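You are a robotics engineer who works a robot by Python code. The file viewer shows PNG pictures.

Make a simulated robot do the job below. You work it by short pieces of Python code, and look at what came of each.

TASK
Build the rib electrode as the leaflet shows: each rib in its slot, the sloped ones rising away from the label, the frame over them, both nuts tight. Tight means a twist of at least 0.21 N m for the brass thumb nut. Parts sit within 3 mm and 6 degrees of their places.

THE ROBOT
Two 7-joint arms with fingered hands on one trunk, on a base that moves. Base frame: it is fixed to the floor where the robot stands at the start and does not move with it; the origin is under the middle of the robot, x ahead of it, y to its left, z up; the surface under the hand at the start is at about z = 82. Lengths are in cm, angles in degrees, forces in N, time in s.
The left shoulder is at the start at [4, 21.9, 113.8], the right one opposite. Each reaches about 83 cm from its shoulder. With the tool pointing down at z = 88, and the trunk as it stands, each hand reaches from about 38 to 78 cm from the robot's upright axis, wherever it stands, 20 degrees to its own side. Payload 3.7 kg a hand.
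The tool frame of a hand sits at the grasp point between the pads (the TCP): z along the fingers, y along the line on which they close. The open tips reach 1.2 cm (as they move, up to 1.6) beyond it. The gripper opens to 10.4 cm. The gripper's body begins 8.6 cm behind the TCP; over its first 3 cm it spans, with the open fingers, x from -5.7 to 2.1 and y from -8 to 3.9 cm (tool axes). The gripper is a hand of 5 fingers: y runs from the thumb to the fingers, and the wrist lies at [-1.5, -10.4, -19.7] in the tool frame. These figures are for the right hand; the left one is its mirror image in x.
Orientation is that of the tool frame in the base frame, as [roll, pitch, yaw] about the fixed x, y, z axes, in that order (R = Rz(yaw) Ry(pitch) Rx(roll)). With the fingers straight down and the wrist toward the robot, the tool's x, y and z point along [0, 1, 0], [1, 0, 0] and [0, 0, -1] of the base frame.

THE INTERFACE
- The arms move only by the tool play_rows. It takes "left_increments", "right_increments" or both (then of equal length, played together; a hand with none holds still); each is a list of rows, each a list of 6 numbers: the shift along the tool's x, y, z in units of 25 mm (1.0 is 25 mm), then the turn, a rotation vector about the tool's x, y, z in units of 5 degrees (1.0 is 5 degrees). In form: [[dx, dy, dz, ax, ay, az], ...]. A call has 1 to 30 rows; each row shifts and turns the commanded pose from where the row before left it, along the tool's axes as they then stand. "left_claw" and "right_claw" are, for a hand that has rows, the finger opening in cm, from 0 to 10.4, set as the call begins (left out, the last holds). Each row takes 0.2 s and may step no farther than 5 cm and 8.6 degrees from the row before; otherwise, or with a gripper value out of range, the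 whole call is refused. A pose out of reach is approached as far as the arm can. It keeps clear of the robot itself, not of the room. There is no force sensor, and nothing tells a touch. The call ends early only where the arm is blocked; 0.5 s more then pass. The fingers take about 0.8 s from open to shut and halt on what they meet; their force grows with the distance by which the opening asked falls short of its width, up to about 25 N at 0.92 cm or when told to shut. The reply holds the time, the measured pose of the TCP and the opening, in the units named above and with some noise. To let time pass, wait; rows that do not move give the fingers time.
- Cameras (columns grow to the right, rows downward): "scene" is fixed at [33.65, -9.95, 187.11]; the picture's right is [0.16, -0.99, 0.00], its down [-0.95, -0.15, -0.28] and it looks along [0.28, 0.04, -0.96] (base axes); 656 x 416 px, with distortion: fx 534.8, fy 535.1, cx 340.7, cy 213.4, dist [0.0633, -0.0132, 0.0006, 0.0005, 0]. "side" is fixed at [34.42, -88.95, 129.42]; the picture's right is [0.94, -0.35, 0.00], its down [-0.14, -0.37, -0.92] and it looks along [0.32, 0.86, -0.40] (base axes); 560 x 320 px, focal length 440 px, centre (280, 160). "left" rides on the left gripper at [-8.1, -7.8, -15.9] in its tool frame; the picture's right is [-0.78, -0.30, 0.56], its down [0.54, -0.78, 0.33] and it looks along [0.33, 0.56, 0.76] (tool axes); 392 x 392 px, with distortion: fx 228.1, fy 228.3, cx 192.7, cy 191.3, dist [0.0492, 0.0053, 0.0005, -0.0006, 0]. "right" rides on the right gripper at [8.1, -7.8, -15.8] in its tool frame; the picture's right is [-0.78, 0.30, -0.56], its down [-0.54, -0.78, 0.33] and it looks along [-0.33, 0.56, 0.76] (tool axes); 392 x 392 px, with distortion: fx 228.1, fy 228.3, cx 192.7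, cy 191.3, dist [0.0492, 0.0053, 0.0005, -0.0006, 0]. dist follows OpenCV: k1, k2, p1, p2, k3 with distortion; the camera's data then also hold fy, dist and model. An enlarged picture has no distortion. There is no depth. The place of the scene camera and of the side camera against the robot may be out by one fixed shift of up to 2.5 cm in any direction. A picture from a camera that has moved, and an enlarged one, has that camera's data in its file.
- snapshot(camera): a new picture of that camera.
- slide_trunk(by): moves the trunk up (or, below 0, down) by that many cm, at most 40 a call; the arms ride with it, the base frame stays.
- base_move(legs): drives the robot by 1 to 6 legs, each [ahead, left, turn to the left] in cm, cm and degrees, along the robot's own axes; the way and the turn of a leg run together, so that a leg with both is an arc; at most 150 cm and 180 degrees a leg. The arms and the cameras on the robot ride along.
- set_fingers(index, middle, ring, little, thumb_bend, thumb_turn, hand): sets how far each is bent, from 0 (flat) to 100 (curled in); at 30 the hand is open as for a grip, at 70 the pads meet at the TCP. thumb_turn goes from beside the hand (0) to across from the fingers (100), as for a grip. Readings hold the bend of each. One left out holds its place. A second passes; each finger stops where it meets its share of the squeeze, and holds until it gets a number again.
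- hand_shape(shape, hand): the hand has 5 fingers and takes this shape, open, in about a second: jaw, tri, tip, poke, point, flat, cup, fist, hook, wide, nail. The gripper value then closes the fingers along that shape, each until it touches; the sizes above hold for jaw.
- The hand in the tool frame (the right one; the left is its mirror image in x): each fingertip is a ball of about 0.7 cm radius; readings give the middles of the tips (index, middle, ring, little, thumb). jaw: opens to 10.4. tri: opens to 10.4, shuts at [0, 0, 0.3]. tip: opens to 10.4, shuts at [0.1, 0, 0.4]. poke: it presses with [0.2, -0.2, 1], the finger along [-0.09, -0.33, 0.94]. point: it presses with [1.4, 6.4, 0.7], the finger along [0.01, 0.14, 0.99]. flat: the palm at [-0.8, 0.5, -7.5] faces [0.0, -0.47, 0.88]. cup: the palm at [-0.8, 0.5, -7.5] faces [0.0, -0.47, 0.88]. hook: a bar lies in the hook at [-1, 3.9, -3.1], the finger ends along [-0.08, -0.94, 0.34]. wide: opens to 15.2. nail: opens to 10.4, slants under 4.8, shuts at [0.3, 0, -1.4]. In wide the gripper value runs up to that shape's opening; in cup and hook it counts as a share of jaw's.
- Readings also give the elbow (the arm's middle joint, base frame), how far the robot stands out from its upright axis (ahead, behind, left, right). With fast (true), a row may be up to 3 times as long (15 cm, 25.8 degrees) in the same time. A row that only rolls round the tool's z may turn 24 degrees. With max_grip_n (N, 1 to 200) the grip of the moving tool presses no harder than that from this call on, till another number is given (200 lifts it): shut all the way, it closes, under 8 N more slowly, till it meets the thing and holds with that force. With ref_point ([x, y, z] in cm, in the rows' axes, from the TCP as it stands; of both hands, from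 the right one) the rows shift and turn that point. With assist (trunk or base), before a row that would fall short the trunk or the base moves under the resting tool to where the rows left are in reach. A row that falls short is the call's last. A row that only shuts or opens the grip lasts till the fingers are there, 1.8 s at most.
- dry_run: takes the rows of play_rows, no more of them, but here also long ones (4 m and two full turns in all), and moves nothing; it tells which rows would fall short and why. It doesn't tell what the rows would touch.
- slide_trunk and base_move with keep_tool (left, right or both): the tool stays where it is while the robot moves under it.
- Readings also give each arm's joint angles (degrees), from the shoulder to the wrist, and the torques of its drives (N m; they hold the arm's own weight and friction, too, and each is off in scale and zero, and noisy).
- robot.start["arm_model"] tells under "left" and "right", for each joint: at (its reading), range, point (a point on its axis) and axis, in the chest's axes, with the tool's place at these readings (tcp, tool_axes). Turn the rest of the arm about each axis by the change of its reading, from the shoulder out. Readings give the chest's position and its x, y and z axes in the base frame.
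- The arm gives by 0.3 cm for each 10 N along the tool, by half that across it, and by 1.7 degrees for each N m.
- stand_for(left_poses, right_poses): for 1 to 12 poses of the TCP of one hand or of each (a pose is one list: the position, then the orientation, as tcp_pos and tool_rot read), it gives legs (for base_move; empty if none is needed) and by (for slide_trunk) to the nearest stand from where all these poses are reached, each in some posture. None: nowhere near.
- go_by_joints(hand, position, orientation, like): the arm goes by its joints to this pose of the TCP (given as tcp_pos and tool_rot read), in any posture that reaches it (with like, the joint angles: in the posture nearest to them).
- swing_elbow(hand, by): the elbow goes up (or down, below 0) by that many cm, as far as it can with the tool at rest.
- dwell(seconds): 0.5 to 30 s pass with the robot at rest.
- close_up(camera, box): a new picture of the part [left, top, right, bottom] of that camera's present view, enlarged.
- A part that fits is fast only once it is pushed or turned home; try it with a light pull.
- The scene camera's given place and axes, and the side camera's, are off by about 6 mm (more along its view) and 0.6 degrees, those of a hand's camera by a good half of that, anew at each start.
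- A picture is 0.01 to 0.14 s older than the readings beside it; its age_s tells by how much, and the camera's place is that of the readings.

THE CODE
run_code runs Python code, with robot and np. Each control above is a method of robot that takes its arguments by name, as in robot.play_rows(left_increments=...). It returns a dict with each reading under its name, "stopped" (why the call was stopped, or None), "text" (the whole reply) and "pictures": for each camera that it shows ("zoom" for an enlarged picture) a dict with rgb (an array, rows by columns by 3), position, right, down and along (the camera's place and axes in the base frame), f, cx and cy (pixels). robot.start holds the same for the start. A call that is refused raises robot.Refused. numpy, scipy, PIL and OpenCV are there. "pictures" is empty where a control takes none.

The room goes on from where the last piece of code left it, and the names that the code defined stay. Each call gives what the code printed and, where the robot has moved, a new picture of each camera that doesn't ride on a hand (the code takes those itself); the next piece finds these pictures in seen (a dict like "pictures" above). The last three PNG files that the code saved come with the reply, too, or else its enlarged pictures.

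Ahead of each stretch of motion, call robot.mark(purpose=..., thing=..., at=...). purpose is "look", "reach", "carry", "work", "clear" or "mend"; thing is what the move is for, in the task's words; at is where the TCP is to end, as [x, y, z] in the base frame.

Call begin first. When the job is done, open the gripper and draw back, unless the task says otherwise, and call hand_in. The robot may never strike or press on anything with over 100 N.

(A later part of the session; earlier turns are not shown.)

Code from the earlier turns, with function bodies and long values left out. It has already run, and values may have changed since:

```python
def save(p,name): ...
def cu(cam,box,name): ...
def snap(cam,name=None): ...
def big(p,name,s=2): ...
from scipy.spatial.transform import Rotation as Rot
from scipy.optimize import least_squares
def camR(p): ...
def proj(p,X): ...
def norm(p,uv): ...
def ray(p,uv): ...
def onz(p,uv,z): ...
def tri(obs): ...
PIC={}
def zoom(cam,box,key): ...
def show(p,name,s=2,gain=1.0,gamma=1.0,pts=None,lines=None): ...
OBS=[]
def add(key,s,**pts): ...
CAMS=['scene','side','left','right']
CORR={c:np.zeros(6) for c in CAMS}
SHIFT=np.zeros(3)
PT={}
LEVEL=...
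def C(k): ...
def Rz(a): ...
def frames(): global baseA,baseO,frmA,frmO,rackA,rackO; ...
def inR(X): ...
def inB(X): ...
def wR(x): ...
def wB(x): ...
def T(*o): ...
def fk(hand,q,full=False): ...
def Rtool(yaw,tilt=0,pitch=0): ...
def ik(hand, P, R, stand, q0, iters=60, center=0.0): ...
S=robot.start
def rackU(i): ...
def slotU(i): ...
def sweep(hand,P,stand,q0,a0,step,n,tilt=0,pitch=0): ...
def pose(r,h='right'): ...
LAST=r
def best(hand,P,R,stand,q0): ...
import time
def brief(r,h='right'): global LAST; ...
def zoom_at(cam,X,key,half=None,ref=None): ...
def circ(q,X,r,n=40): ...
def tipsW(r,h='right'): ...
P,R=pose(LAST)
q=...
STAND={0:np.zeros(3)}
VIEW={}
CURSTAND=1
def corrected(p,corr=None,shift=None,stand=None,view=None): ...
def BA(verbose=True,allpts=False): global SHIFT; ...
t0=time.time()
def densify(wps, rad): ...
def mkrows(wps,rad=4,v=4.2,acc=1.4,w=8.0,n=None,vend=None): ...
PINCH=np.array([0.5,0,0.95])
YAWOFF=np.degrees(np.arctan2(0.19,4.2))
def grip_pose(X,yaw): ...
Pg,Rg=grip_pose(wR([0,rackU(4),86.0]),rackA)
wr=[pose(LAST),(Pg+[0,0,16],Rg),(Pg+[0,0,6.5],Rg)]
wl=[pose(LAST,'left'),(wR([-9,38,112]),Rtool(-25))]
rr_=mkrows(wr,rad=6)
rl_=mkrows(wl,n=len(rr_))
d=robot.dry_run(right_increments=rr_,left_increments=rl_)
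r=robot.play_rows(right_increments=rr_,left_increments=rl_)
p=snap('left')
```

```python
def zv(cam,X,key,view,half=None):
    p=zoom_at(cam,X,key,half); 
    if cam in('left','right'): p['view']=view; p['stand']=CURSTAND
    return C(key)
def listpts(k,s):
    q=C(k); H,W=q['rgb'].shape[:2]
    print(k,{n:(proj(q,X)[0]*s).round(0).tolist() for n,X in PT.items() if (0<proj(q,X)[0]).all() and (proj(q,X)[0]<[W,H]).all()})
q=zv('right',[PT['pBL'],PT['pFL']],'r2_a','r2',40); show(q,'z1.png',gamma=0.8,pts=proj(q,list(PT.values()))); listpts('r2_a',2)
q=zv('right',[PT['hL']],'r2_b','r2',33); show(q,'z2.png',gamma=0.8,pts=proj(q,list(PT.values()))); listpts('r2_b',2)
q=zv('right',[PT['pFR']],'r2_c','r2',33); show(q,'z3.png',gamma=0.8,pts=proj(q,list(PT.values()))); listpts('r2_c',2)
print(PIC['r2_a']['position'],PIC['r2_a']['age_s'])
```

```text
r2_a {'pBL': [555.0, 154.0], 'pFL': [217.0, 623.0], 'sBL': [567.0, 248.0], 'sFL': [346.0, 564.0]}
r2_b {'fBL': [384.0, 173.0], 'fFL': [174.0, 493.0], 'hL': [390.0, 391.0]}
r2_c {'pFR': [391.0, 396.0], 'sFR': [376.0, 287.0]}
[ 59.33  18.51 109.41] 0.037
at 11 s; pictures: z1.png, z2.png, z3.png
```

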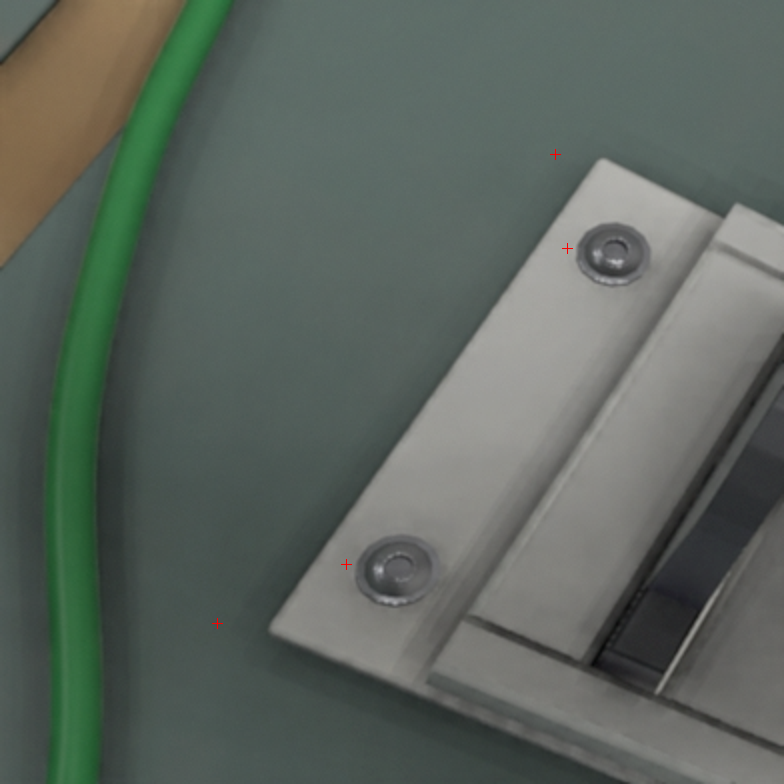

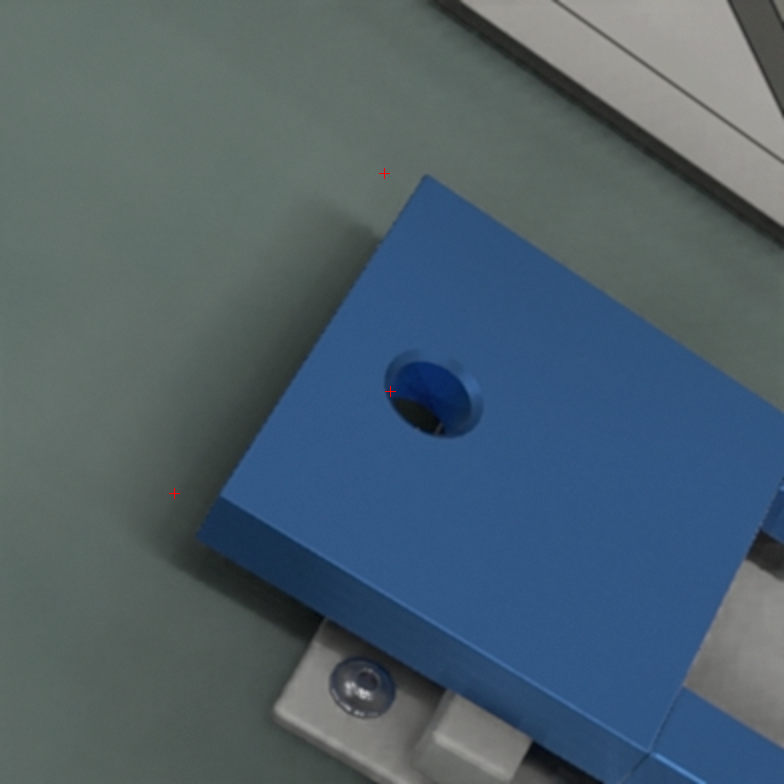

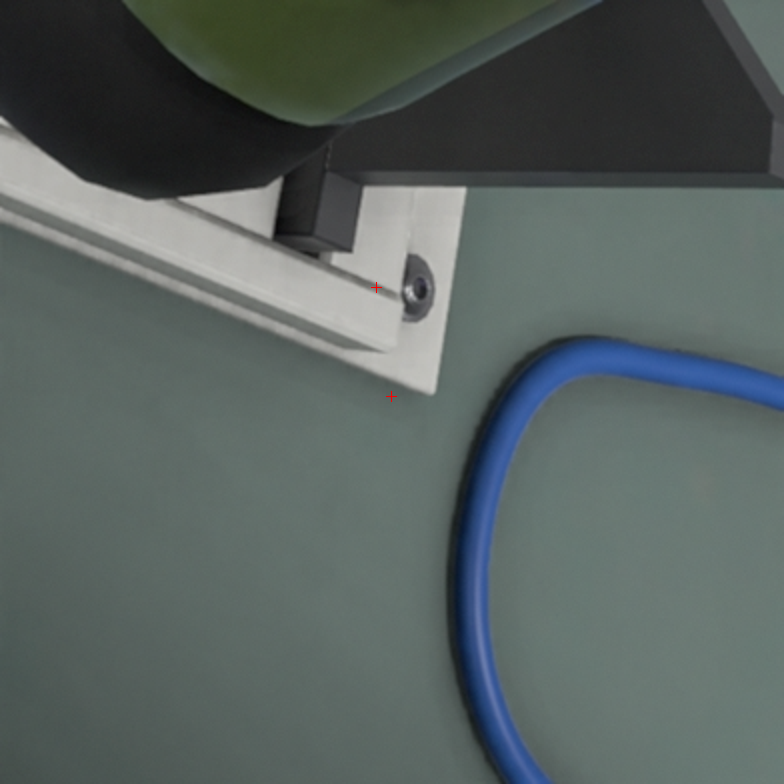

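```python
q=zv('left',[PT['fBL'],PT['pFL']],'l2_a','l2',42); show(q,'z1.png',gamma=0.8,pts=proj(q,list(PT.values()))); listpts('l2_a',2)
tw=tipsW(LAST)
q=zv('left',[PT['hR'],PT['pFR']],'l2_b','l2',55); show(q,'z2.png',s=3,gamma=0.6,pts=proj(q,list(PT.values())),lines=[circ(q,t,0.7) for t in tw]); listpts('l2_b',3)
q=zv('side',[wR([0,0,88])],'sd2','',55); show(q,'z3.png',gamma=0.6,pts=proj(q,list(PT.values())),lines=[circ(q,t,0.7) for t in tw])
```

```text
l2_a {'fBL': [71.0, 276.0], 'fFL': [246.0, 303.0], 'hL': [179.0, 245.0], 'pBL': [457.0, 455.0], 'pFL': [715.0, 506.0], 'sBL': [508.0, 433.0], 'sFL': [683.0, 466.0]}
l2_b {'fBR': [97.0, 370.0], 'fFR': [327.0, 346.0], 'hR': [182.0, 406.0], 'pBR': [679.0, 317.0], 'pFR': [1025.0, 284.0], 'sBR': [716.0, 332.0], 'sFR': [947.0, 310.0]}
at 11 s; pictures: z1.png, z2.png, z3.png
```

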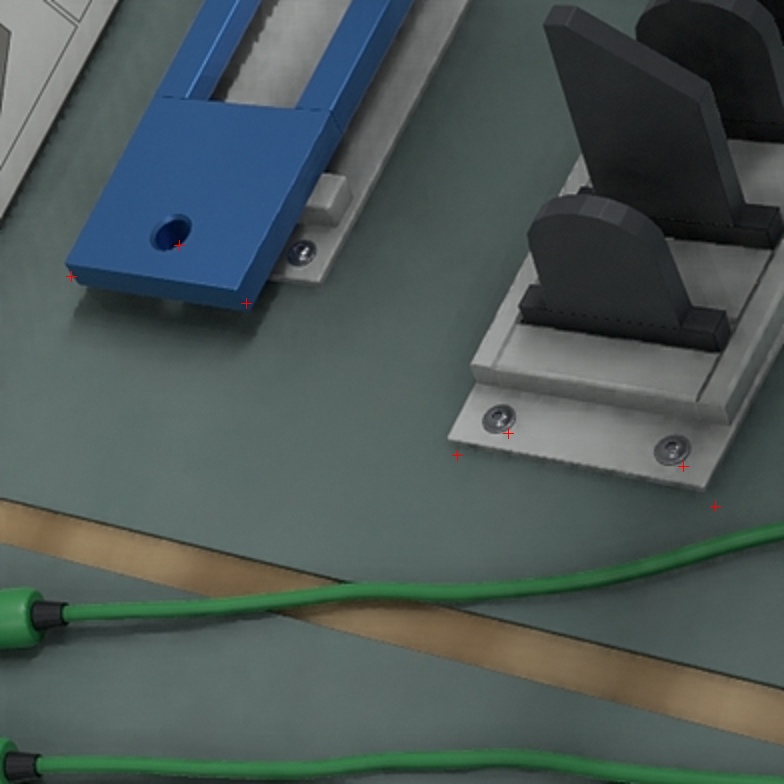

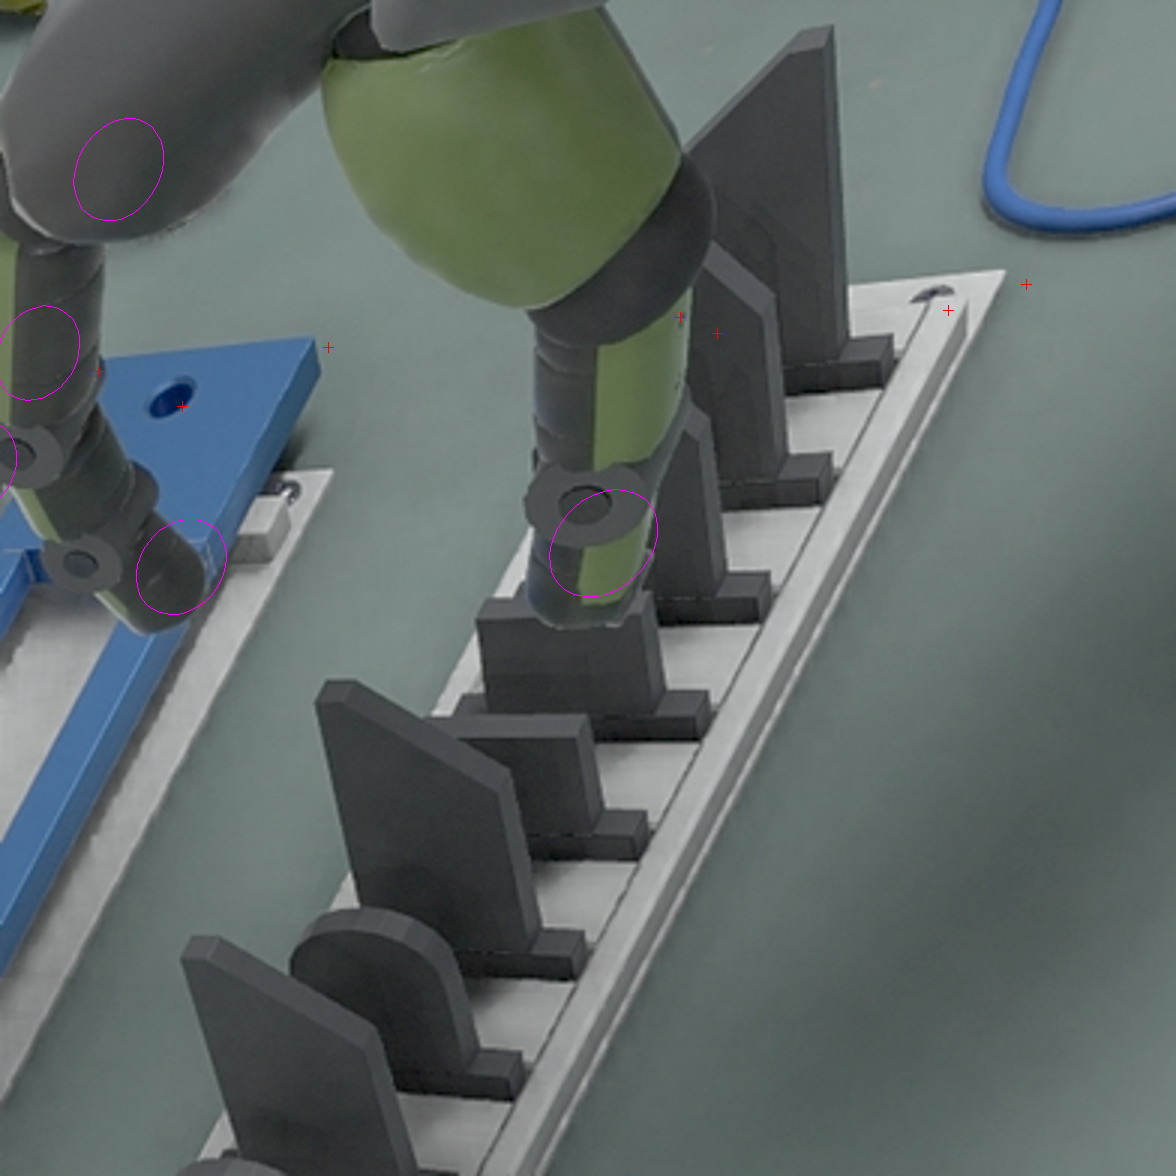

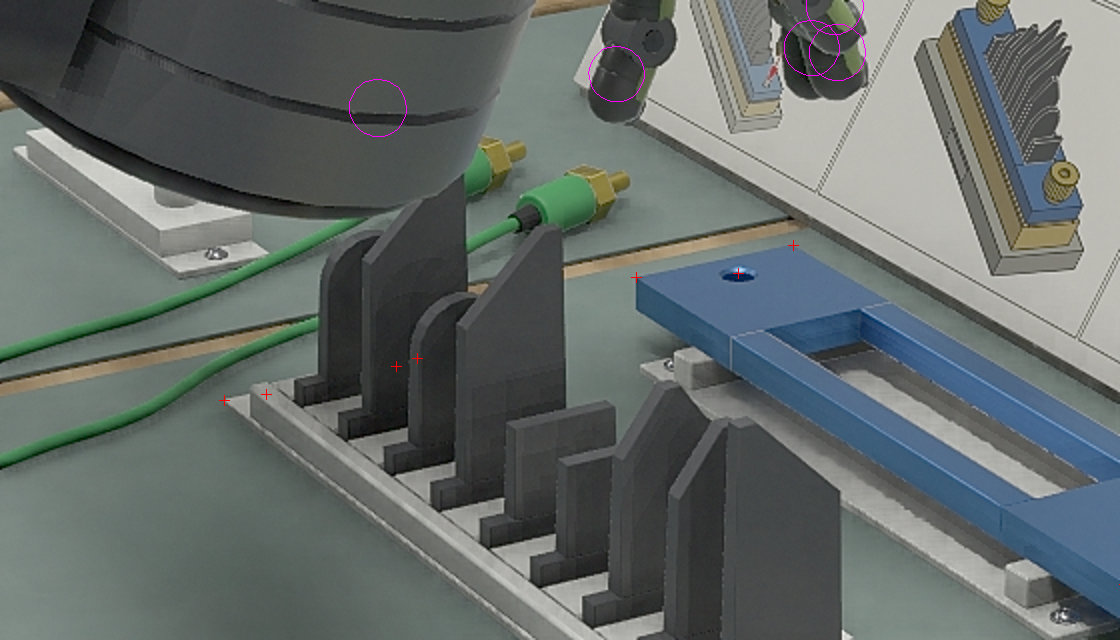

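```python
add('r2_a',2,pBL=(602,158),pFL=(270,630),sBL=(614,250),sFL=(398,568))
add('r2_b',2,fBL=(427,174),fFL=(221,495),hL=(433,393))
add('r2_c',2,pFR=(435,393),sFR=(421,289))
add('l2_a',2,fBL=(65,265),fFL=(238,290),hL=(171,231),pBL=(447,437),pFL=(706,486),sBL=(498,415),sFL=(673,448))
add('l2_b',3,fFR=(314,338),hR=(172,398),pFR=(1006,270))
BA()
```

```text
rms 0.31973219000733855
{'scene': array([ 0.551, -0.172,  0.444,  0.365,  0.267, -0.613]), 'side': array([-0.501, -0.511,  0.288, -0.125,  0.284, -0.172]), 'left': array([ 0.145, -0.1  ,  0.049,  0.292, -0.313, -0.05 ]), 'right': array([ 0.014,  0.215, -0.206,  0.158,  0.045,  0.247])} [ 0.468  0.806 -0.166]
{'l0': array([ 0.003, -0.01 ,  0.001,  0.009, -0.016, -0.023]), 'l2': array([ 0.   ,  0.008,  0.   ,  0.013, -0.008,  0.019]), 'r0': array([ 0.008, -0.007, -0.03 ,  0.036,  0.054, -0.003]), 'r1': array([ 0.002, -0.001,  0.024,  0.016, -0.032, -0.006]), 'r2': array([-0.01 ,  0.012,  0.002, -0.041, -0.019,  0.027])} {0: array([-0.101,  0.026,  0.01 ])}
rack [68.567  8.85   0.   ] 9.885342147677676 82.31910517617031 base [ 60.884 -35.242   0.   ] 11.169649736131106 87.22397109007893 20.54326293395913
at 11 s; pictures: none, as the robot has not moved
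```

```python
RIBOBS=dict(
 r9topNR=[('l0_rackR',3,(662,165)),('zr2',1,(472,174)),('sd_rack',2,(653,283)),('l2_b',3,(833,26))],
 r9lowFR=[('l0_rackR',3,(443,140)),('zr2',1,(475,95)),('sd_rack',2,(748,343)),('sd2',2,(840,491))],
 r9footNR=[('l0_rackR',3,(771,541)),('zr2',1,(480,294)),('sd_rack',2,(625,525)),('l2_b',3,(892,334))],
 r9footNL=[('l0_rackR',3,(722,580)),('zr2',1,(454,294)),('l2_b',3,(882,361))],
 r9bladeNR=[('l0_rackR',3,(711,503)),('sd_rack',2,(649,518))],
 r8shNR=[('l0_rackR',3,(443,515)),('sd_rack',2,(598,351)),('sd2',2,(679,500))],
 r8topNR=[('l0_rackR',3,(328,366)),('zr2',1,(363,143))],
 r5topNR=[('l0_rackL',3,(1112,127)),('zr2',1,(40,232)),('sd2',2,(517,429)),('l2_b',3,(587,715))],
 r5topFR=[('zr2',1,(42,121)),('sd2',2,(615,407))],
 r4topFR=[('zr1',1,(470,62)),('sd2',2,(561,227)),('l2_b',3,(326,681))],
 r4topFL=[('zr1',1,(449,62)),('l2_b',3,(315,701))],
 r4lowNR=[('zr1',1,(478,206)),('sd2',2,(466,329)),('l2_b',3,(510,769))],
 r4footNR=[('zr1',1,(505,295)),('sd2',2,(440,490)),('l2_b',3,(584,932))],
 r2lowNR=[('l0_rackL',3,(472,558)),('zr1',1,(254,206)),('sd2',2,(371,265))],
 r2topFR=[('l0_rackL',3,(246,313)),('zr1',1,(244,62)),('l2_a',2,(553,6))],
 r1footNR=[('zr1',1,(181,295)),('sd2',2,(304,386)),('l2_a',2,(727,311))],
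 r1footFL=[('l2_a',2,(519,304)),('zr1',1,(168,128))],
 rackFL=[('l0_rackL',3,(399,1008)),('zr1',1,(106,332)),('r2_a',2,(431,669))],
 )
for n,o in RIBOBS.items():
    X,e=T(*o); print(n,inR(X),e)
BASEOBS=dict(
 s1LB=[('r0_baseL',3,(892,375)),('sc_base',2,(464,216)),('sd_baseL',2,(654,290))],
 s1RB=[('r0_baseL',3,(955,400)),('sc_base',2,(510,214)),('sd_baseL',2,(678,314))],
 s1RF=[('r0_baseL',3,(836,775)),('sc_base',2,(534,488)),('sd_baseL',2,(424,410))],
 s1floorB=[('r0_baseL',3,(918,434)),('sc_base',2,(489,234))],
 s9RB=[('r0_baseR',3,(674,413)),('sd_baseR',2,(645,241))],
 s9RF=[('r0_baseR',3,(609,761)),('sd_baseR',2,(369,367))])
for n,o in BASEOBS.items():
    X,e=T(*o); print(n,inB(X),e)
for n in('studL','studR','bBL','bFL','bBR'): print(n,inB(PT[n]))
for n in('speck','nutN','nutF','hL','hR','pFR'): print(n,PT[n])
P,R=pose(LAST)
Pn=np.array([72.5,-21.56,115.28]); Rn=Rot.from_euler('xyz',[-179.8,0,99.9],degrees=True).as_matrix()
for n,o in dict(index=[('sd_hand1',2,(514,431)),('r_hand1',3,(660,253))],thumb=[('sd_hand1',2,(158,482)),('r_hand1',3,(403,990))]).items():
    X,e=T(*o); print(n,Rn.T@(X-Pn),e)
X,e=T(('sd2',2,(615,95)),('l2_b',3,(160,583))); print('index',R.T@(X-P),e)
```

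```text
r9topNR [ -1.391 -10.592  89.914] [0.005, 0.011, 0.013, 0.026]
r9lowFR [  1.38  -10.617  87.709] [0.008, 0.009, 0.006, 0.007]
r9footNR [ -2.174 -10.671  83.565] [0.015, 0.011, 0.007, 0.013]
r9footNL [ -2.203 -10.071  83.583] [0.027, 0.031, 0.032]
r9bladeNR [ -1.479 -10.647  83.576] [0.014, 0.014]
r8shNR [-1.374 -8.009 87.09 ] [0.008, 0.023, 0.016]
r8topNR [-0.153 -8.034 88.617] [0.001, 0.001]
r5topNR [-1.383 -0.242 85.981] [0.045, 0.027, 0.016, 0.02]
r5topFR [ 1.424 -0.23  85.968] [0.007, 0.007]
r4topFR [ 1.39   2.374 89.912] [0.021, 0.019, 0.024]
r4topFL [ 1.38   2.833 89.957] [0.013, 0.013]
r4lowNR [-1.369  2.351 87.734] [0.01, 0.01, 0.01]
r4footNR [-2.167  2.288 83.517] [0.043, 0.036, 0.023]
r2lowNR [-1.339  7.594 87.663] [0.016, 0.016, 0.001]
r2topFR [ 1.402  7.572 89.9  ] [0.022, 0.006, 0.024]
r1footNR [-2.155 10.082 83.534] [0.024, 0.002, 0.023]
r1footFL [ 2.187 10.641 83.585] [0.021, 0.021]
rackFL [-2.872 11.975 82.916] [0.017, 0.014, 0.004]
s1LB [ 2.233  6.35  84.954] [0.017, 0.034, 0.029]
s1RB [ 2.203  5.635 84.987] [0.019, 0.02, 0.012]
s1RF [-2.211  5.614 84.972] [0.022, 0.043, 0.021]
s1floorB [ 2.124  5.723 83.935] [0.009, 0.009]
s9RB [ 2.225 -6.328 84.962] [0.013, 0.013]
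s9RF [-2.204 -6.343 84.95 ] [0.013, 0.013]
studL [ 0.    10.272 87.224]
studR [  0.    -10.272  87.216]
bBL [ 2.842 11.758 85.008]
bFL [-2.829 11.754 84.997]
bBR [  2.848 -11.771  84.993]
speck [ 92.585 -17.611  81.846]
nutN [ 77.89  -24.01   83.669]
nutF [ 95.29  -13.003  83.677]
hL [78.113 20.949 84.035]
hR [81.643  0.676 84.037]
pFR [67.959 -4.921 82.073]
index [0.784 3.001 0.702] [0.049, 0.049]
thumb [ 0.615 -3.603  0.781] [0.08, 0.08]
index [0.533 3.33  0.517] [0.062, 0.062]
at 11 s; pictures: none, as the robot has not moved
```

```python
for n in('r9topNR','r9lowFR','r9footNR','r4lowNR','r4topFR','r5topNR','r1footNR'):
    pass
POSE1=(Pn,Rn); POSE2=pose(LAST)
TOBS=[('r_hand1',POSE1,'iP',+1,(706,77),3,1.0),('l2_b',POSE2,'iP',+1,(80,564),3,0.8),('sd_hand1',POSE1,'iP',-1,(592,327),2,1.0),('sd2',POSE2,'iP',-1,(654,40),2,1.0),
      ('r_hand1',POSE1,'tP',+1,(437,1015),3,1.0),('l2_b',POSE2,'tP',+1,(585,503),3,0.8),('sd_hand1',POSE1,'tP',-1,(173,329),2,1.0),
      ('r_hand1',POSE1,'iB',0,(660,253),3,1.5),('sd_hand1',POSE1,'iB',0,(514,431),2,1.5),('sd2',POSE2,'iB',0,(615,95),2,1.5),
      ('r_hand1',POSE1,'tB',0,(403,990),3,3),('sd_hand1',POSE1,'tB',0,(158,482),2,3)]
TL={'iP':np.array([0.61,3.9,-0.5,0.7]),'tP':np.array([0.42,-3.5,-1,0.8]),'iB':np.array([0.61,3.15,0.85,0]),'tB':np.array([0.42,-3.39,0.9,0])}
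TLP={'iP':(TL['iP'].copy(),[0.03,5,5,0.3]),'tP':(TL['tP'].copy(),[0.15,5,5,0.3]),'iB':(TL['iB'].copy(),[0.03,0.12,0.25,0.01]),'tB':(TL['tB'].copy(),[0.08,0.1,0.25,0.01])}
def BA(verbose=True,allpts=False):
    global SHIFT
    names=sorted({n for _,n,_ in OBS})
    for n in names:
        if n not in PT: PT[n]=tri([(corrected(PIC[k]),uv) for k,m,uv in OBS if m==n])[0]
    keys=sorted({k for k,_,_ in OBS}); views=sorted({PIC[k]['view'] for k in keys if 'view' in PIC[k]}); stands=sorted(STAND); tl=sorted(TL)
    x0=np.concatenate([CORR[c] for c in CAMS]+[SHIFT]+[PT[n] for n in names]+[VIEW.get(v,np.zeros(6)) for v in views]+[STAND[s] for s in stands]+[TL[t] for t in tl])
    n1=27+3*len(names); n2=n1+6*len(views); n3=n2+3*len(stands)
    def un(x): return {c:x[6*i:6*i+6] for i,c in enumerate(CAMS)},x[24:27],{n:x[27+3*i:30+3*i] for i,n in enumerate(names)},{v:x[n1+6*i:n1+6*i+6] for i,v in enumerate(views)},{s:x[n2+3*i:n2+3*i+3] for i,s in enumerate(stands)},{t:x[n3+4*i:n3+4*i+4] for i,t in enumerate(tl)}
    byk={k:[(n,uv) for kk,n,uv in OBS if kk==k] for k in keys}
    def res(x):
        co,sh,P,V,St,L_=un(x); r=[]
        for k in keys:
            q=corrected(PIC[k],co,sh,St,V); r.append(((proj(q,[P[n] for n,_ in byk[k]])-np.array([uv for _,uv in byk[k]]))/0.6).ravel())
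        for k,(Pp,Rp),n,sg,uv,s,sig in TOBS:
            q=corrected(PIC[k],co,sh,St,V if PIC[k]['cam']!='right' else {}); l=L_[n]
            r.append((proj(q,Pp+Rp@(l[:3]+[sg*l[3],0,0]))[0]-np.array(uv)/s)/sig)
        for t in tl: r.append((L_[t]-TLP[t][0])/TLP[t][1])
        for c in CAMS:
            s=(0.45,0.4) if c in('scene','side') else (0.22,0.22)
            r+=[co[c][:3]/s[0],co[c][3:]/s[1]]
        r.append(sh/1.2)
        for L in LEVEL:
            z=np.array([P[n][2] for n in L]); r.append((z-z.mean())/0.02)
        for v in views: r+=[V[v][:3]/0.03,V[v][3:]/0.06]
        for s in stands: r.append(St[s]/[0.3,0.3,0.3])
        return np.concatenate(r)
    s=least_squares(res,x0,method='lm'); co,sh,P,V,St,L_=un(s.x)
    CORR.update(co); SHIFT=sh; PT.update(P); VIEW.update(V); STAND.update(St); TL.update(L_); frames()
    if verbose:
        r=s.fun[:2*len(OBS)].reshape(-1,2)*.6; print('rms',np.sqrt((r**2).mean()))
        for (k,n),e in zip([(k,n) for k in keys for n,_ in byk[k]],r):
            if np.abs(e).max()>1.3: print(k,n,e)
        print('tool',s.fun[2*len(OBS):2*len(OBS)+2*len(TOBS)].round(1),TL)
        print(CORR,SHIFT); print(V,St); print('rack',rackO,rackA,PT['sFR'][2],'base',baseO,baseA,PT['studL'][2],np.linalg.norm(PT['studL']-PT['studR']))
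        if allpts:
            for n in names: print(n,PT[n])
BA()
for n,o in RIBOBS.items():
    X,e=T(*o); print(n,inR(X),e)
```

```text
rms 0.32281263978339325
tool [ 1.1 -0.8  0.7  0.7  1.3  0.1 -2.9  0.8  0.7 -0.7  1.6  1.7 -0.1 -0.6  0.5 -0.8 -0.1  0.4 -1.7  0.3  0.5 -0.6 -0.7  0.4] {'iP': array([ 0.626,  3.881, -0.802,  0.839]), 'tP': array([ 0.208, -4.177, -1.556,  1.022]), 'iB': array([0.601, 3.224, 0.783, 0.   ]), 'tB': array([ 0.408, -3.429,  0.859,  0.   ])}
{'scene': array([ 0.417, -0.178,  0.336,  0.235,  0.209, -0.796]), 'side': array([-0.363, -0.377,  0.191, -0.179,  0.058, -0.17 ]), 'left': array([ 0.331, -0.036,  0.052,  0.242, -0.425, -0.172]), 'right': array([ 0.271,  0.155, -0.056,  0.141, -0.172,  0.049])} [ 0.71   0.436 -0.019]
{'l0': array([-0.014, -0.022,  0.004, -0.002, -0.059, -0.042]), 'l2': array([ 0.02 ,  0.021, -0.003,  0.02 ,  0.027,  0.029]), 'r0': array([ 0.016,  0.007, -0.044,  0.046,  0.087, -0.01 ]), 'r1': array([-0.005,  0.008,  0.043, -0.004,  0.   , -0.011]), 'r2': array([-0.096,  0.076, -0.017, -0.152, -0.218,  0.035])} {0: array([-0.124, -0.072, -0.007])}
rack [68.59  8.76  0.  ] 10.055389384966716 82.10720780935219 base [ 61.035 -35.523   0.   ] 11.358081592932663 87.07053302903425 20.620182876827673
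r9topNR [ -1.395 -10.626  89.718] [0.026, 0.018, 0.016, 0.019]
r9lowFR [  1.385 -10.655  87.52 ] [0.029, 0.019, 0.001, 0.013]
r9footNR [ -2.183 -10.701  83.351] [0.023, 0.025, 0.02, 0.018]
r9footNL [ -2.204 -10.11   83.338] [0.026, 0.041, 0.039]
r9bladeNR [ -1.49  -10.678  83.372] [0.023, 0.023]
r8shNR [-1.384 -8.037 86.903] [0.008, 0.016, 0.023]
r8topNR [-0.137 -8.07  88.381] [0.016, 0.016]
r5topNR [-1.392 -0.239 85.778] [0.039, 0.029, 0.021, 0.006]
r5topFR [ 1.427 -0.233 85.778] [0.002, 0.002]
r4topFR [ 1.396  2.388 89.721] [0.029, 0.022, 0.019]
r4topFL [ 1.394  2.842 89.744] [0.002, 0.002]
r4lowNR [-1.373  2.367 87.538] [0.014, 0.002, 0.012]
r4footNR [-2.178  2.305 83.308] [0.055, 0.041, 0.031]
r2lowNR [-1.353  7.613 87.484] [0.027, 0.028, 0.002]
r2topFR [ 1.414  7.595 89.684] [0.029, 0.014, 0.015]
r1footNR [-2.169 10.125 83.331] [0.029, 0.007, 0.024]
r1footFL [ 2.191 10.679 83.368] [0.018, 0.018]
rackFL [-2.882 12.013 82.697] [0.021, 0.02, 0.003]
at 11 s; pictures: none, as the robot has not moved
```

```python
def vis_tool(p,rd):
    # tool pose that follows from this view's fitted deviation
    P,R=rd; a=corrected(p,view={}); b=corrected(p); Ra,Rb=camR(a),camR(b); D=Rb@Ra.T
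    return D@(P-a['position'])+b['position'],D@R
Pv,Rv=vis_tool(PIC['r2_a'],POSE2); print(POSE2[0],Pv)
for nm,(Pp,Rp) in dict(read=POSE2,vis=(Pv,Rv)).items():
    print(nm,'iB',inR(Pp+Rp@TL['iB'][:3]),'tB',inR(Pp+Rp@TL['tB'][:3]),'iP',inR(Pp+Rp@TL['iP'][:3]))
# index pins by left+side only, and with the right camera
def f(x): return np.r_[proj(C('l2_b'),x[:3]+Rv[:,0]*TL['iP'][3])[0]-np.array([80,564])/3,proj(C('sd2'),x[:3]-Rv[:,0]*TL['iP'][3])[0]-np.array([654,40])/2]
s=least_squares(f,Pv); print('iP left+side',inR(s.x),s.fun)
q=zv('right',[Pv+Rv@[0.6,2,0.9],Pv+Rv@[0.5,-3,0.9]],'r2_d','r2',55); show(q,'z1.png',s=3,gamma=0.55,lines=[circ(q,Pv+Rv@TL[t][:3],0.66) for t in('iB','tB')],pts=proj(q,[Pv+Rv@(TL[t][:3]+[TL[t][3],0,0]) for t in('iP','tP')]))
q=C('l2_b'); show(q,'z2.png',s=3,gamma=0.55,lines=[circ(q,Pv+Rv@TL[t][:3],0.66) for t in('iB','tB')],pts=proj(q,[Pv+Rv@(TL[t][:3]+[TL[t][3],0,0]) for t in('iP','tP')]))
```

```text
[68.12 11.47 93.43] [67.947 11.524 93.314]
read iB [ 3.259  3.192 92.643] tB [-3.396  3.331 92.578] iP [ 3.919  3.179 94.228]
vis iB [ 3.095  3.276 92.516] tB [-3.56   3.419 92.477] iP [ 3.761  3.258 94.098]
iP left+side [ 4.013  3.12  94.241] [-0.734 -0.567 -0.645  0.648]
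at 11 s; pictures: z1.png, z2.png
```

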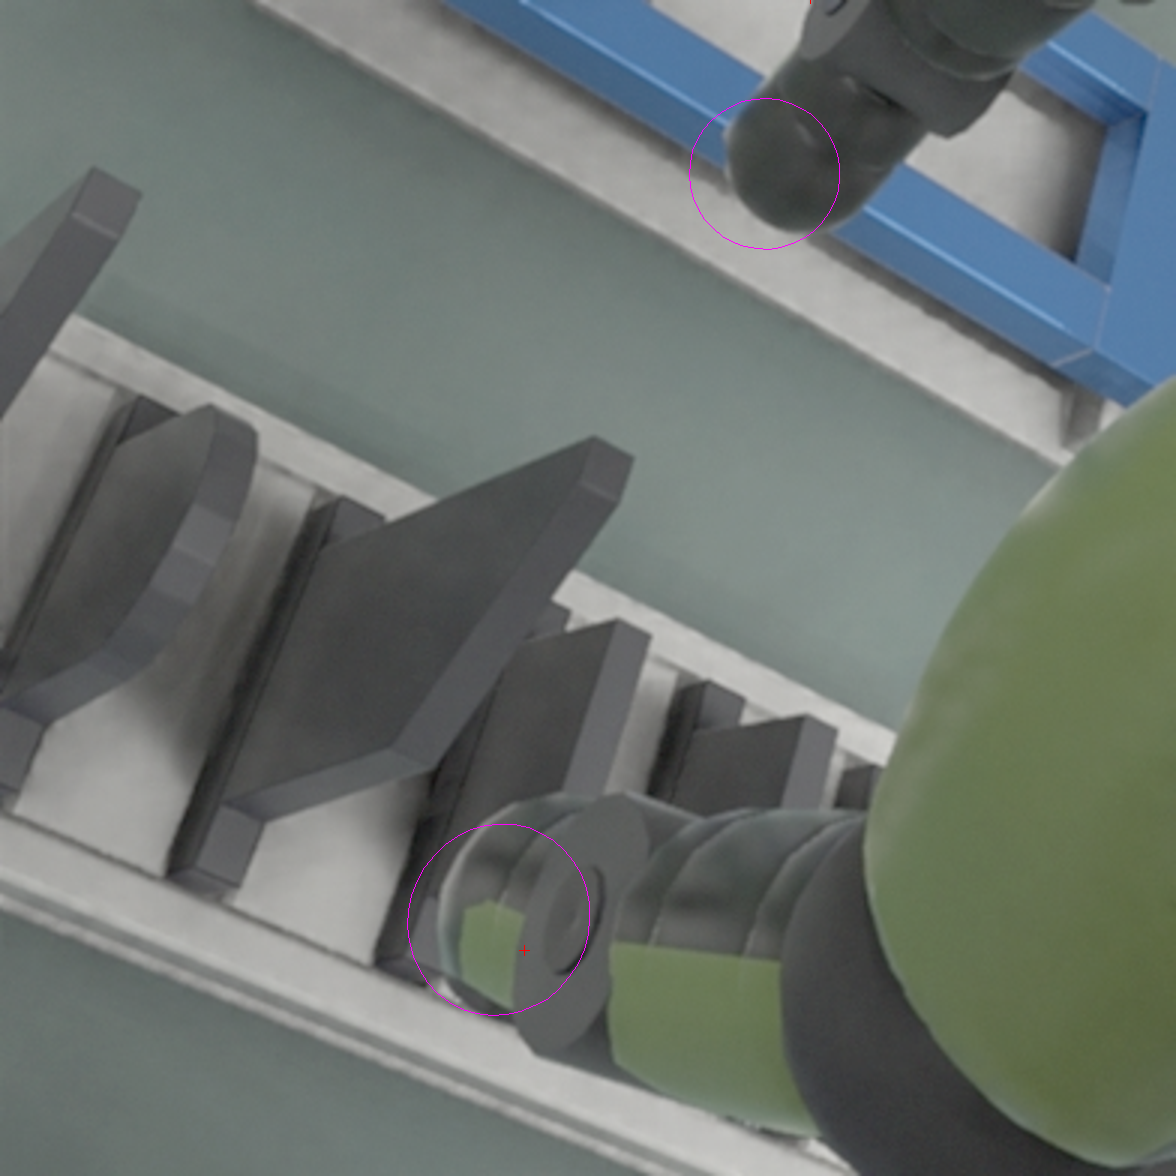

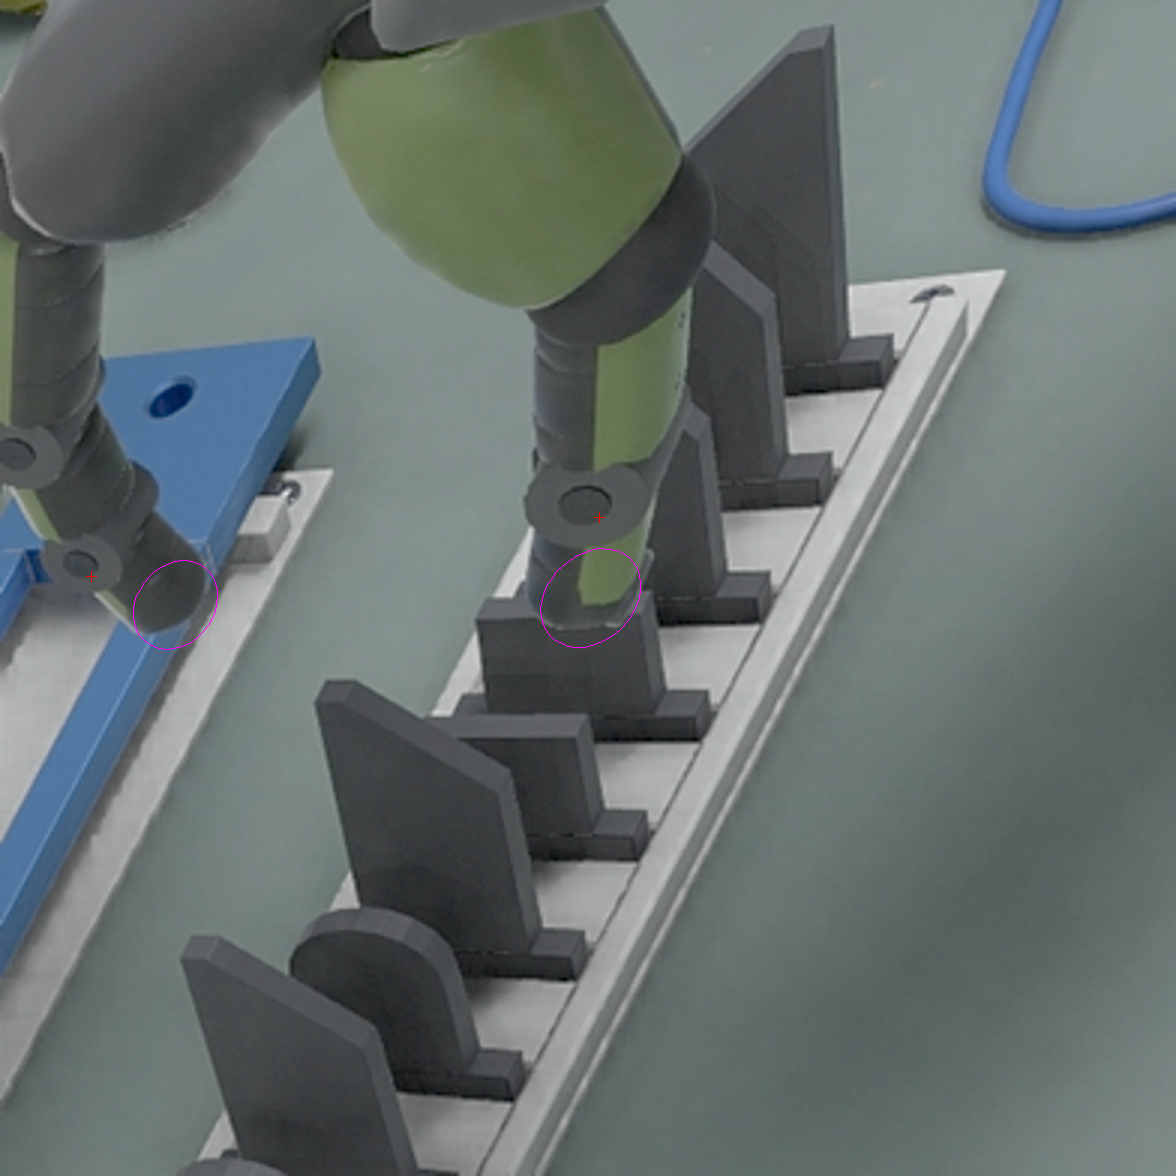

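```python
def he(p,ps): 
    P,R=ps; return R.T@(np.array(p['position'])-P),R.T@camR(p)
for nm,p,ps in [('start',S['pictures']['right'],pose(S)),('r1',PIC['r_hand1'],POSE1),('r2',PIC['r2_a'],POSE2)]:
    t,Rr=he(p,ps); print(nm,t,Rot.from_matrix(Rr).as_rotvec(degrees=True))
t0_,R0_=he(S['pictures']['right'],pose(S)); t2_,R2_=he(PIC['r2_a'],POSE2)
HEt=t0_; HER=R0_
def tool_of(p):
    Rc=camR(p); R=Rc@HER.T; return np.array(p['position'])-R@HEt,R
print(tool_of(PIC['r_hand1'])[0],POSE1[0],tool_of(PIC['r2_a'])[0],POSE2[0])
```

```text
start [  8.284  -7.863 -15.996] [-38.495  38.41  143.744]
r1 [  8.341  -8.121 -15.852] [-38.54   38.511 143.71 ]
r2 [  8.142  -7.866 -15.938] [-38.732  38.528 143.55 ]
[ 72.26  -21.547 115.15 ] [ 72.5  -21.56 115.28] [68.189 11.294 93.417] [68.12 11.47 93.43]
at 11 s; pictures: none, as the robot has not moved
```

```python
HEt=np.array([8.1,-7.8,-15.8]); HER=Rot.from_rotvec([-38.59,38.48,143.67],degrees=True).as_matrix()
print(HER.T)
POSE1c=tool_of(PIC['r_hand1']); POSE2c=tool_of(PIC['r2_a']); print(POSE1c[0],POSE2c[0])
TOBS=[(k,POSE1c if ps is POSE1 else POSE2c,n,sg,uv,s,sig) for k,ps,n,sg,uv,s,sig in TOBS]
TOBS.append(('r2_d',POSE2c,'tP',1,(575,920),3,1.0))
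BA()
for n in('r9topNR','r4lowNR','r4topFR','r4topFL','r4footNR','r1footNR','r1footFL','r5topNR'):
    X,e=T(*RIBOBS[n]); print(n,inR(X),e)
Pv,Rv=vis_tool(PIC['r2_a'],POSE2c)
for nm,(Pp,Rp) in dict(read=POSE2c,vis=(Pv,Rv)).items():
    print(nm,'iB',inR(Pp+Rp@TL['iB'][:3]),'tB',inR(Pp+Rp@TL['tB'][:3]),'iP',inR(Pp+Rp@TL['iP'][:3]))
s=least_squares(f,Pv); print('iP left+side',inR(s.x),s.fun)
q=C('r2_d'); show(q,'z1.png',s=2,gamma=0.55,lines=[circ(q,Pv+Rv@TL[t][:3],0.66) for t in('iB','tB')],pts=proj(q,[Pv+Rv@(TL[t][:3]+[TL[t][3],0,0]) for t in('iP','tP')]))
q=C('l2_b'); show(q,'z2.png',s=2,gamma=0.55,lines=[circ(q,Pv+Rv@TL[t][:3],0.66) for t in('iB','tB')],pts=proj(q,[Pv+Rv@(TL[t][:3]+[TL[t][3],0,0]) for t in('iP','tP')]))
```

```text
[[-0.777  0.296 -0.556]
 [-0.534 -0.777  0.333]
 [-0.334  0.555  0.761]]
[ 72.141 -21.366 115.327] [68.077 11.48  93.594]
rms 0.3150069243001097
tool [-0.1 -0.3  0.4 -0.8  0.5  0.2 -0.6  0.5 -0.1 -0.7  0.1  0.6 -0.2 -0.2 -0.1 -0.4 -0.5  0.  -0.2  0.1  0.4 -0.3 -0.6  0.3  0.3  0.6] {'iP': array([ 0.63 ,  3.879, -0.776,  0.821]), 'tP': array([ 0.24 , -4.117, -1.503,  0.995]), 'iB': array([0.595, 3.214, 0.782, 0.   ]), 'tB': array([ 0.41 , -3.392,  0.871,  0.   ])}
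{'scene': array([ 0.612, -0.213,  0.458,  0.319,  0.248, -0.576]), 'side': array([-0.581, -0.519,  0.324, -0.129,  0.31 , -0.152]), 'left': array([ 0.199, -0.031,  0.054,  0.311, -0.306, -0.009]), 'right': array([-0.027,  0.238, -0.221,  0.099, -0.007,  0.257])} [ 0.397  0.87  -0.227]
{'l0': array([-0.002, -0.01 ,  0.004,  0.004, -0.028, -0.024]), 'l2': array([ 0.006,  0.01 , -0.003,  0.019,  0.006,  0.023]), 'r0': array([ 0.012, -0.003, -0.031,  0.044,  0.064, -0.   ]), 'r1': array([-0.01 ,  0.005,  0.027, -0.004, -0.047, -0.003]), 'r2': array([-0.014,  0.028, -0.004, -0.071, -0.03 ,  0.029])} {0: array([-0.145,  0.04 ,  0.008])}
rack [68.45   8.872  0.   ] 9.839893288773098 82.28903069783047 base [ 60.743 -35.191   0.   ] 11.122548897601106 87.2018573487955 20.52430927333314
r9topNR [ -1.389 -10.59   89.877] [0.008, 0.009, 0.013, 0.022]
r4lowNR [-1.367  2.348 87.698] [0.011, 0.01, 0.009]
r4topFR [ 1.39   2.37  89.874] [0.022, 0.021, 0.022]
r4topFL [ 1.383  2.827 89.916] [0.01, 0.01]
r4footNR [-2.165  2.286 83.484] [0.044, 0.036, 0.023]
r1footNR [-2.154 10.076 83.501] [0.025, 0.002, 0.023]
r1footFL [ 2.185 10.635 83.555] [0.021, 0.021]
r5topNR [-1.382 -0.244 85.946] [0.043, 0.027, 0.016, 0.018]
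read iB [ 3.316  3.084 92.811] tB [-3.292  3.197 92.725] iP [ 3.983  3.086 94.369]
vis iB [ 3.263  3.078 92.783] tB [-3.345  3.198 92.704] iP [ 3.931  3.08  94.339]
iP left+side [ 4.009  3.105 94.37 ] [-0.368 -0.285 -0.324  0.324]
at 11 s; pictures: z1.png, z2.png
```

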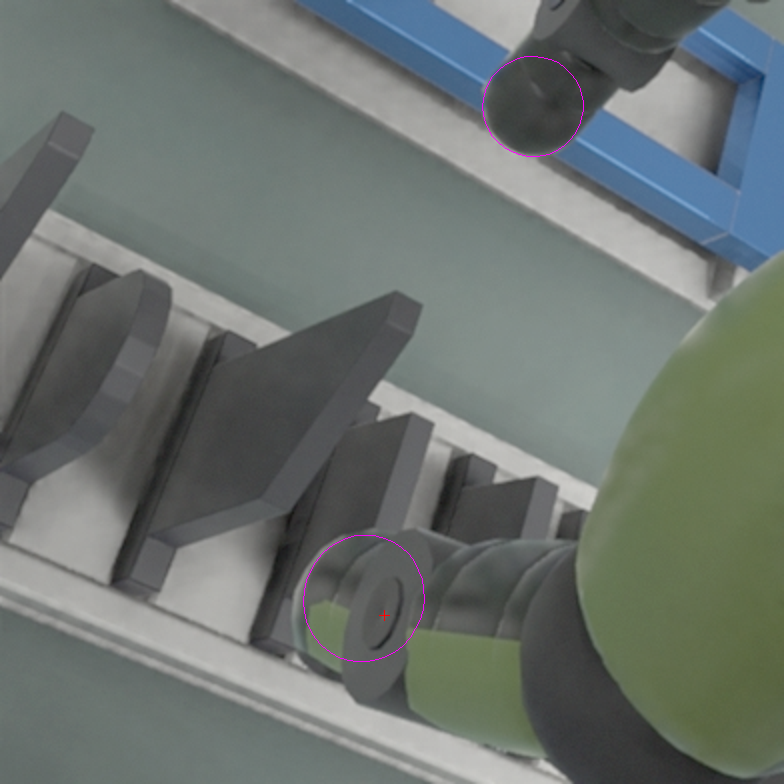

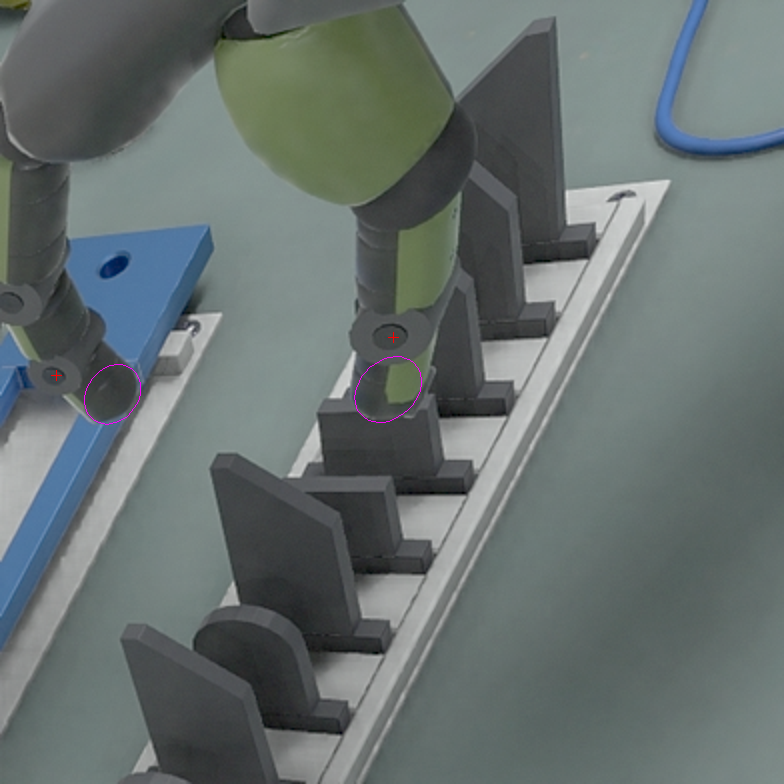

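```python
def cur():
    p=snap('right'); return tool_of(p)
def rackU(i): return (5-i)*2.59
def slotU(i): return (5-i)*1.497
PINCH=np.array([0.55,-0.05,0.82]); YAWOFF=1.5
def go(wps,start=None,dry=False,quiet=False,rad=4,v=4.2,acc=1.4,w=8.0,vend=None,**kw):
    st=cur() if start is None else start
    rows=mkrows([st]+list(wps),rad=rad,v=v,acc=acc,w=w,vend=vend)
    if dry:
        print(len(rows),robot.dry_run(right_increments=rows[:30])['text']); return rows
    for i in range(0,len(rows),30):
        r=robot.play_rows(right_increments=rows[i:i+30],**kw)
        if r['stopped']: print('STOPPED',r['text']); break
    if not quiet: brief(r)
    global LAST; LAST=r
    P,R=cur(); print(len(rows),'rows; err',P-wps[-1][0],Rot.from_matrix(R@wps[-1][1].T).as_rotvec(degrees=True))
    return r
def mark(purpose,thing,at): robot.mark(purpose=purpose,thing=thing,at=[round(float(v),1) for v in at])
Pg,Rg=grip_pose(wR([0,rackU(4),86.4]),rackA)
mark('reach','sloped rib',Pg)
r=go([(Pg+[0,0,3],Rg),(Pg,Rg)],rad=1.5,v=2.5,acc=0.8,max_grip_n=12)
P,R=cur()
for t in('iB','tB'): print(t,inR(P+R@TL[t][:3]))
q=zv('right',[P+R@[0.6,0,2]],'g_r','g1',55); show(q,'z1.png',gamma=0.55)
q=zv('left',[P+R@[0.6,0,1]],'g_l','g1l',33); show(q,'z2.png',gamma=0.55)
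```

```text
t 12.3 stopped None | pos [68.14, 10.67, 87.13] rot [179.7, -0.1, 98.5] w 5.41 fingers [50.0, 18.0, 18.0, 18.0, 58.0, 97.0]
 tips [0.61, 3.31, 0.38] [0.45, -3.57, 0.31] mid [-1.09, 8.0, -0.12] q [63.7, 17.3, -80.0, 92.8, -151.0, 82.5, -104.3] elbow [51.99, -21.18, 106.54]
 tau [14.45, -2.14, 5.76, 2.23, -0.8, -0.2, -0.01] base [15.49, 2.43, 9.7] chest [16.1, 2.45, 119.75]
6 rows; err [0.031 0.061 0.012] [-0.013 -0.321  0.222]
iB [ 3.307  2.616 86.467]
tB [-3.301  2.578 86.341]
at 12 s; pictures: scene, side, z1.png, z2.png
```

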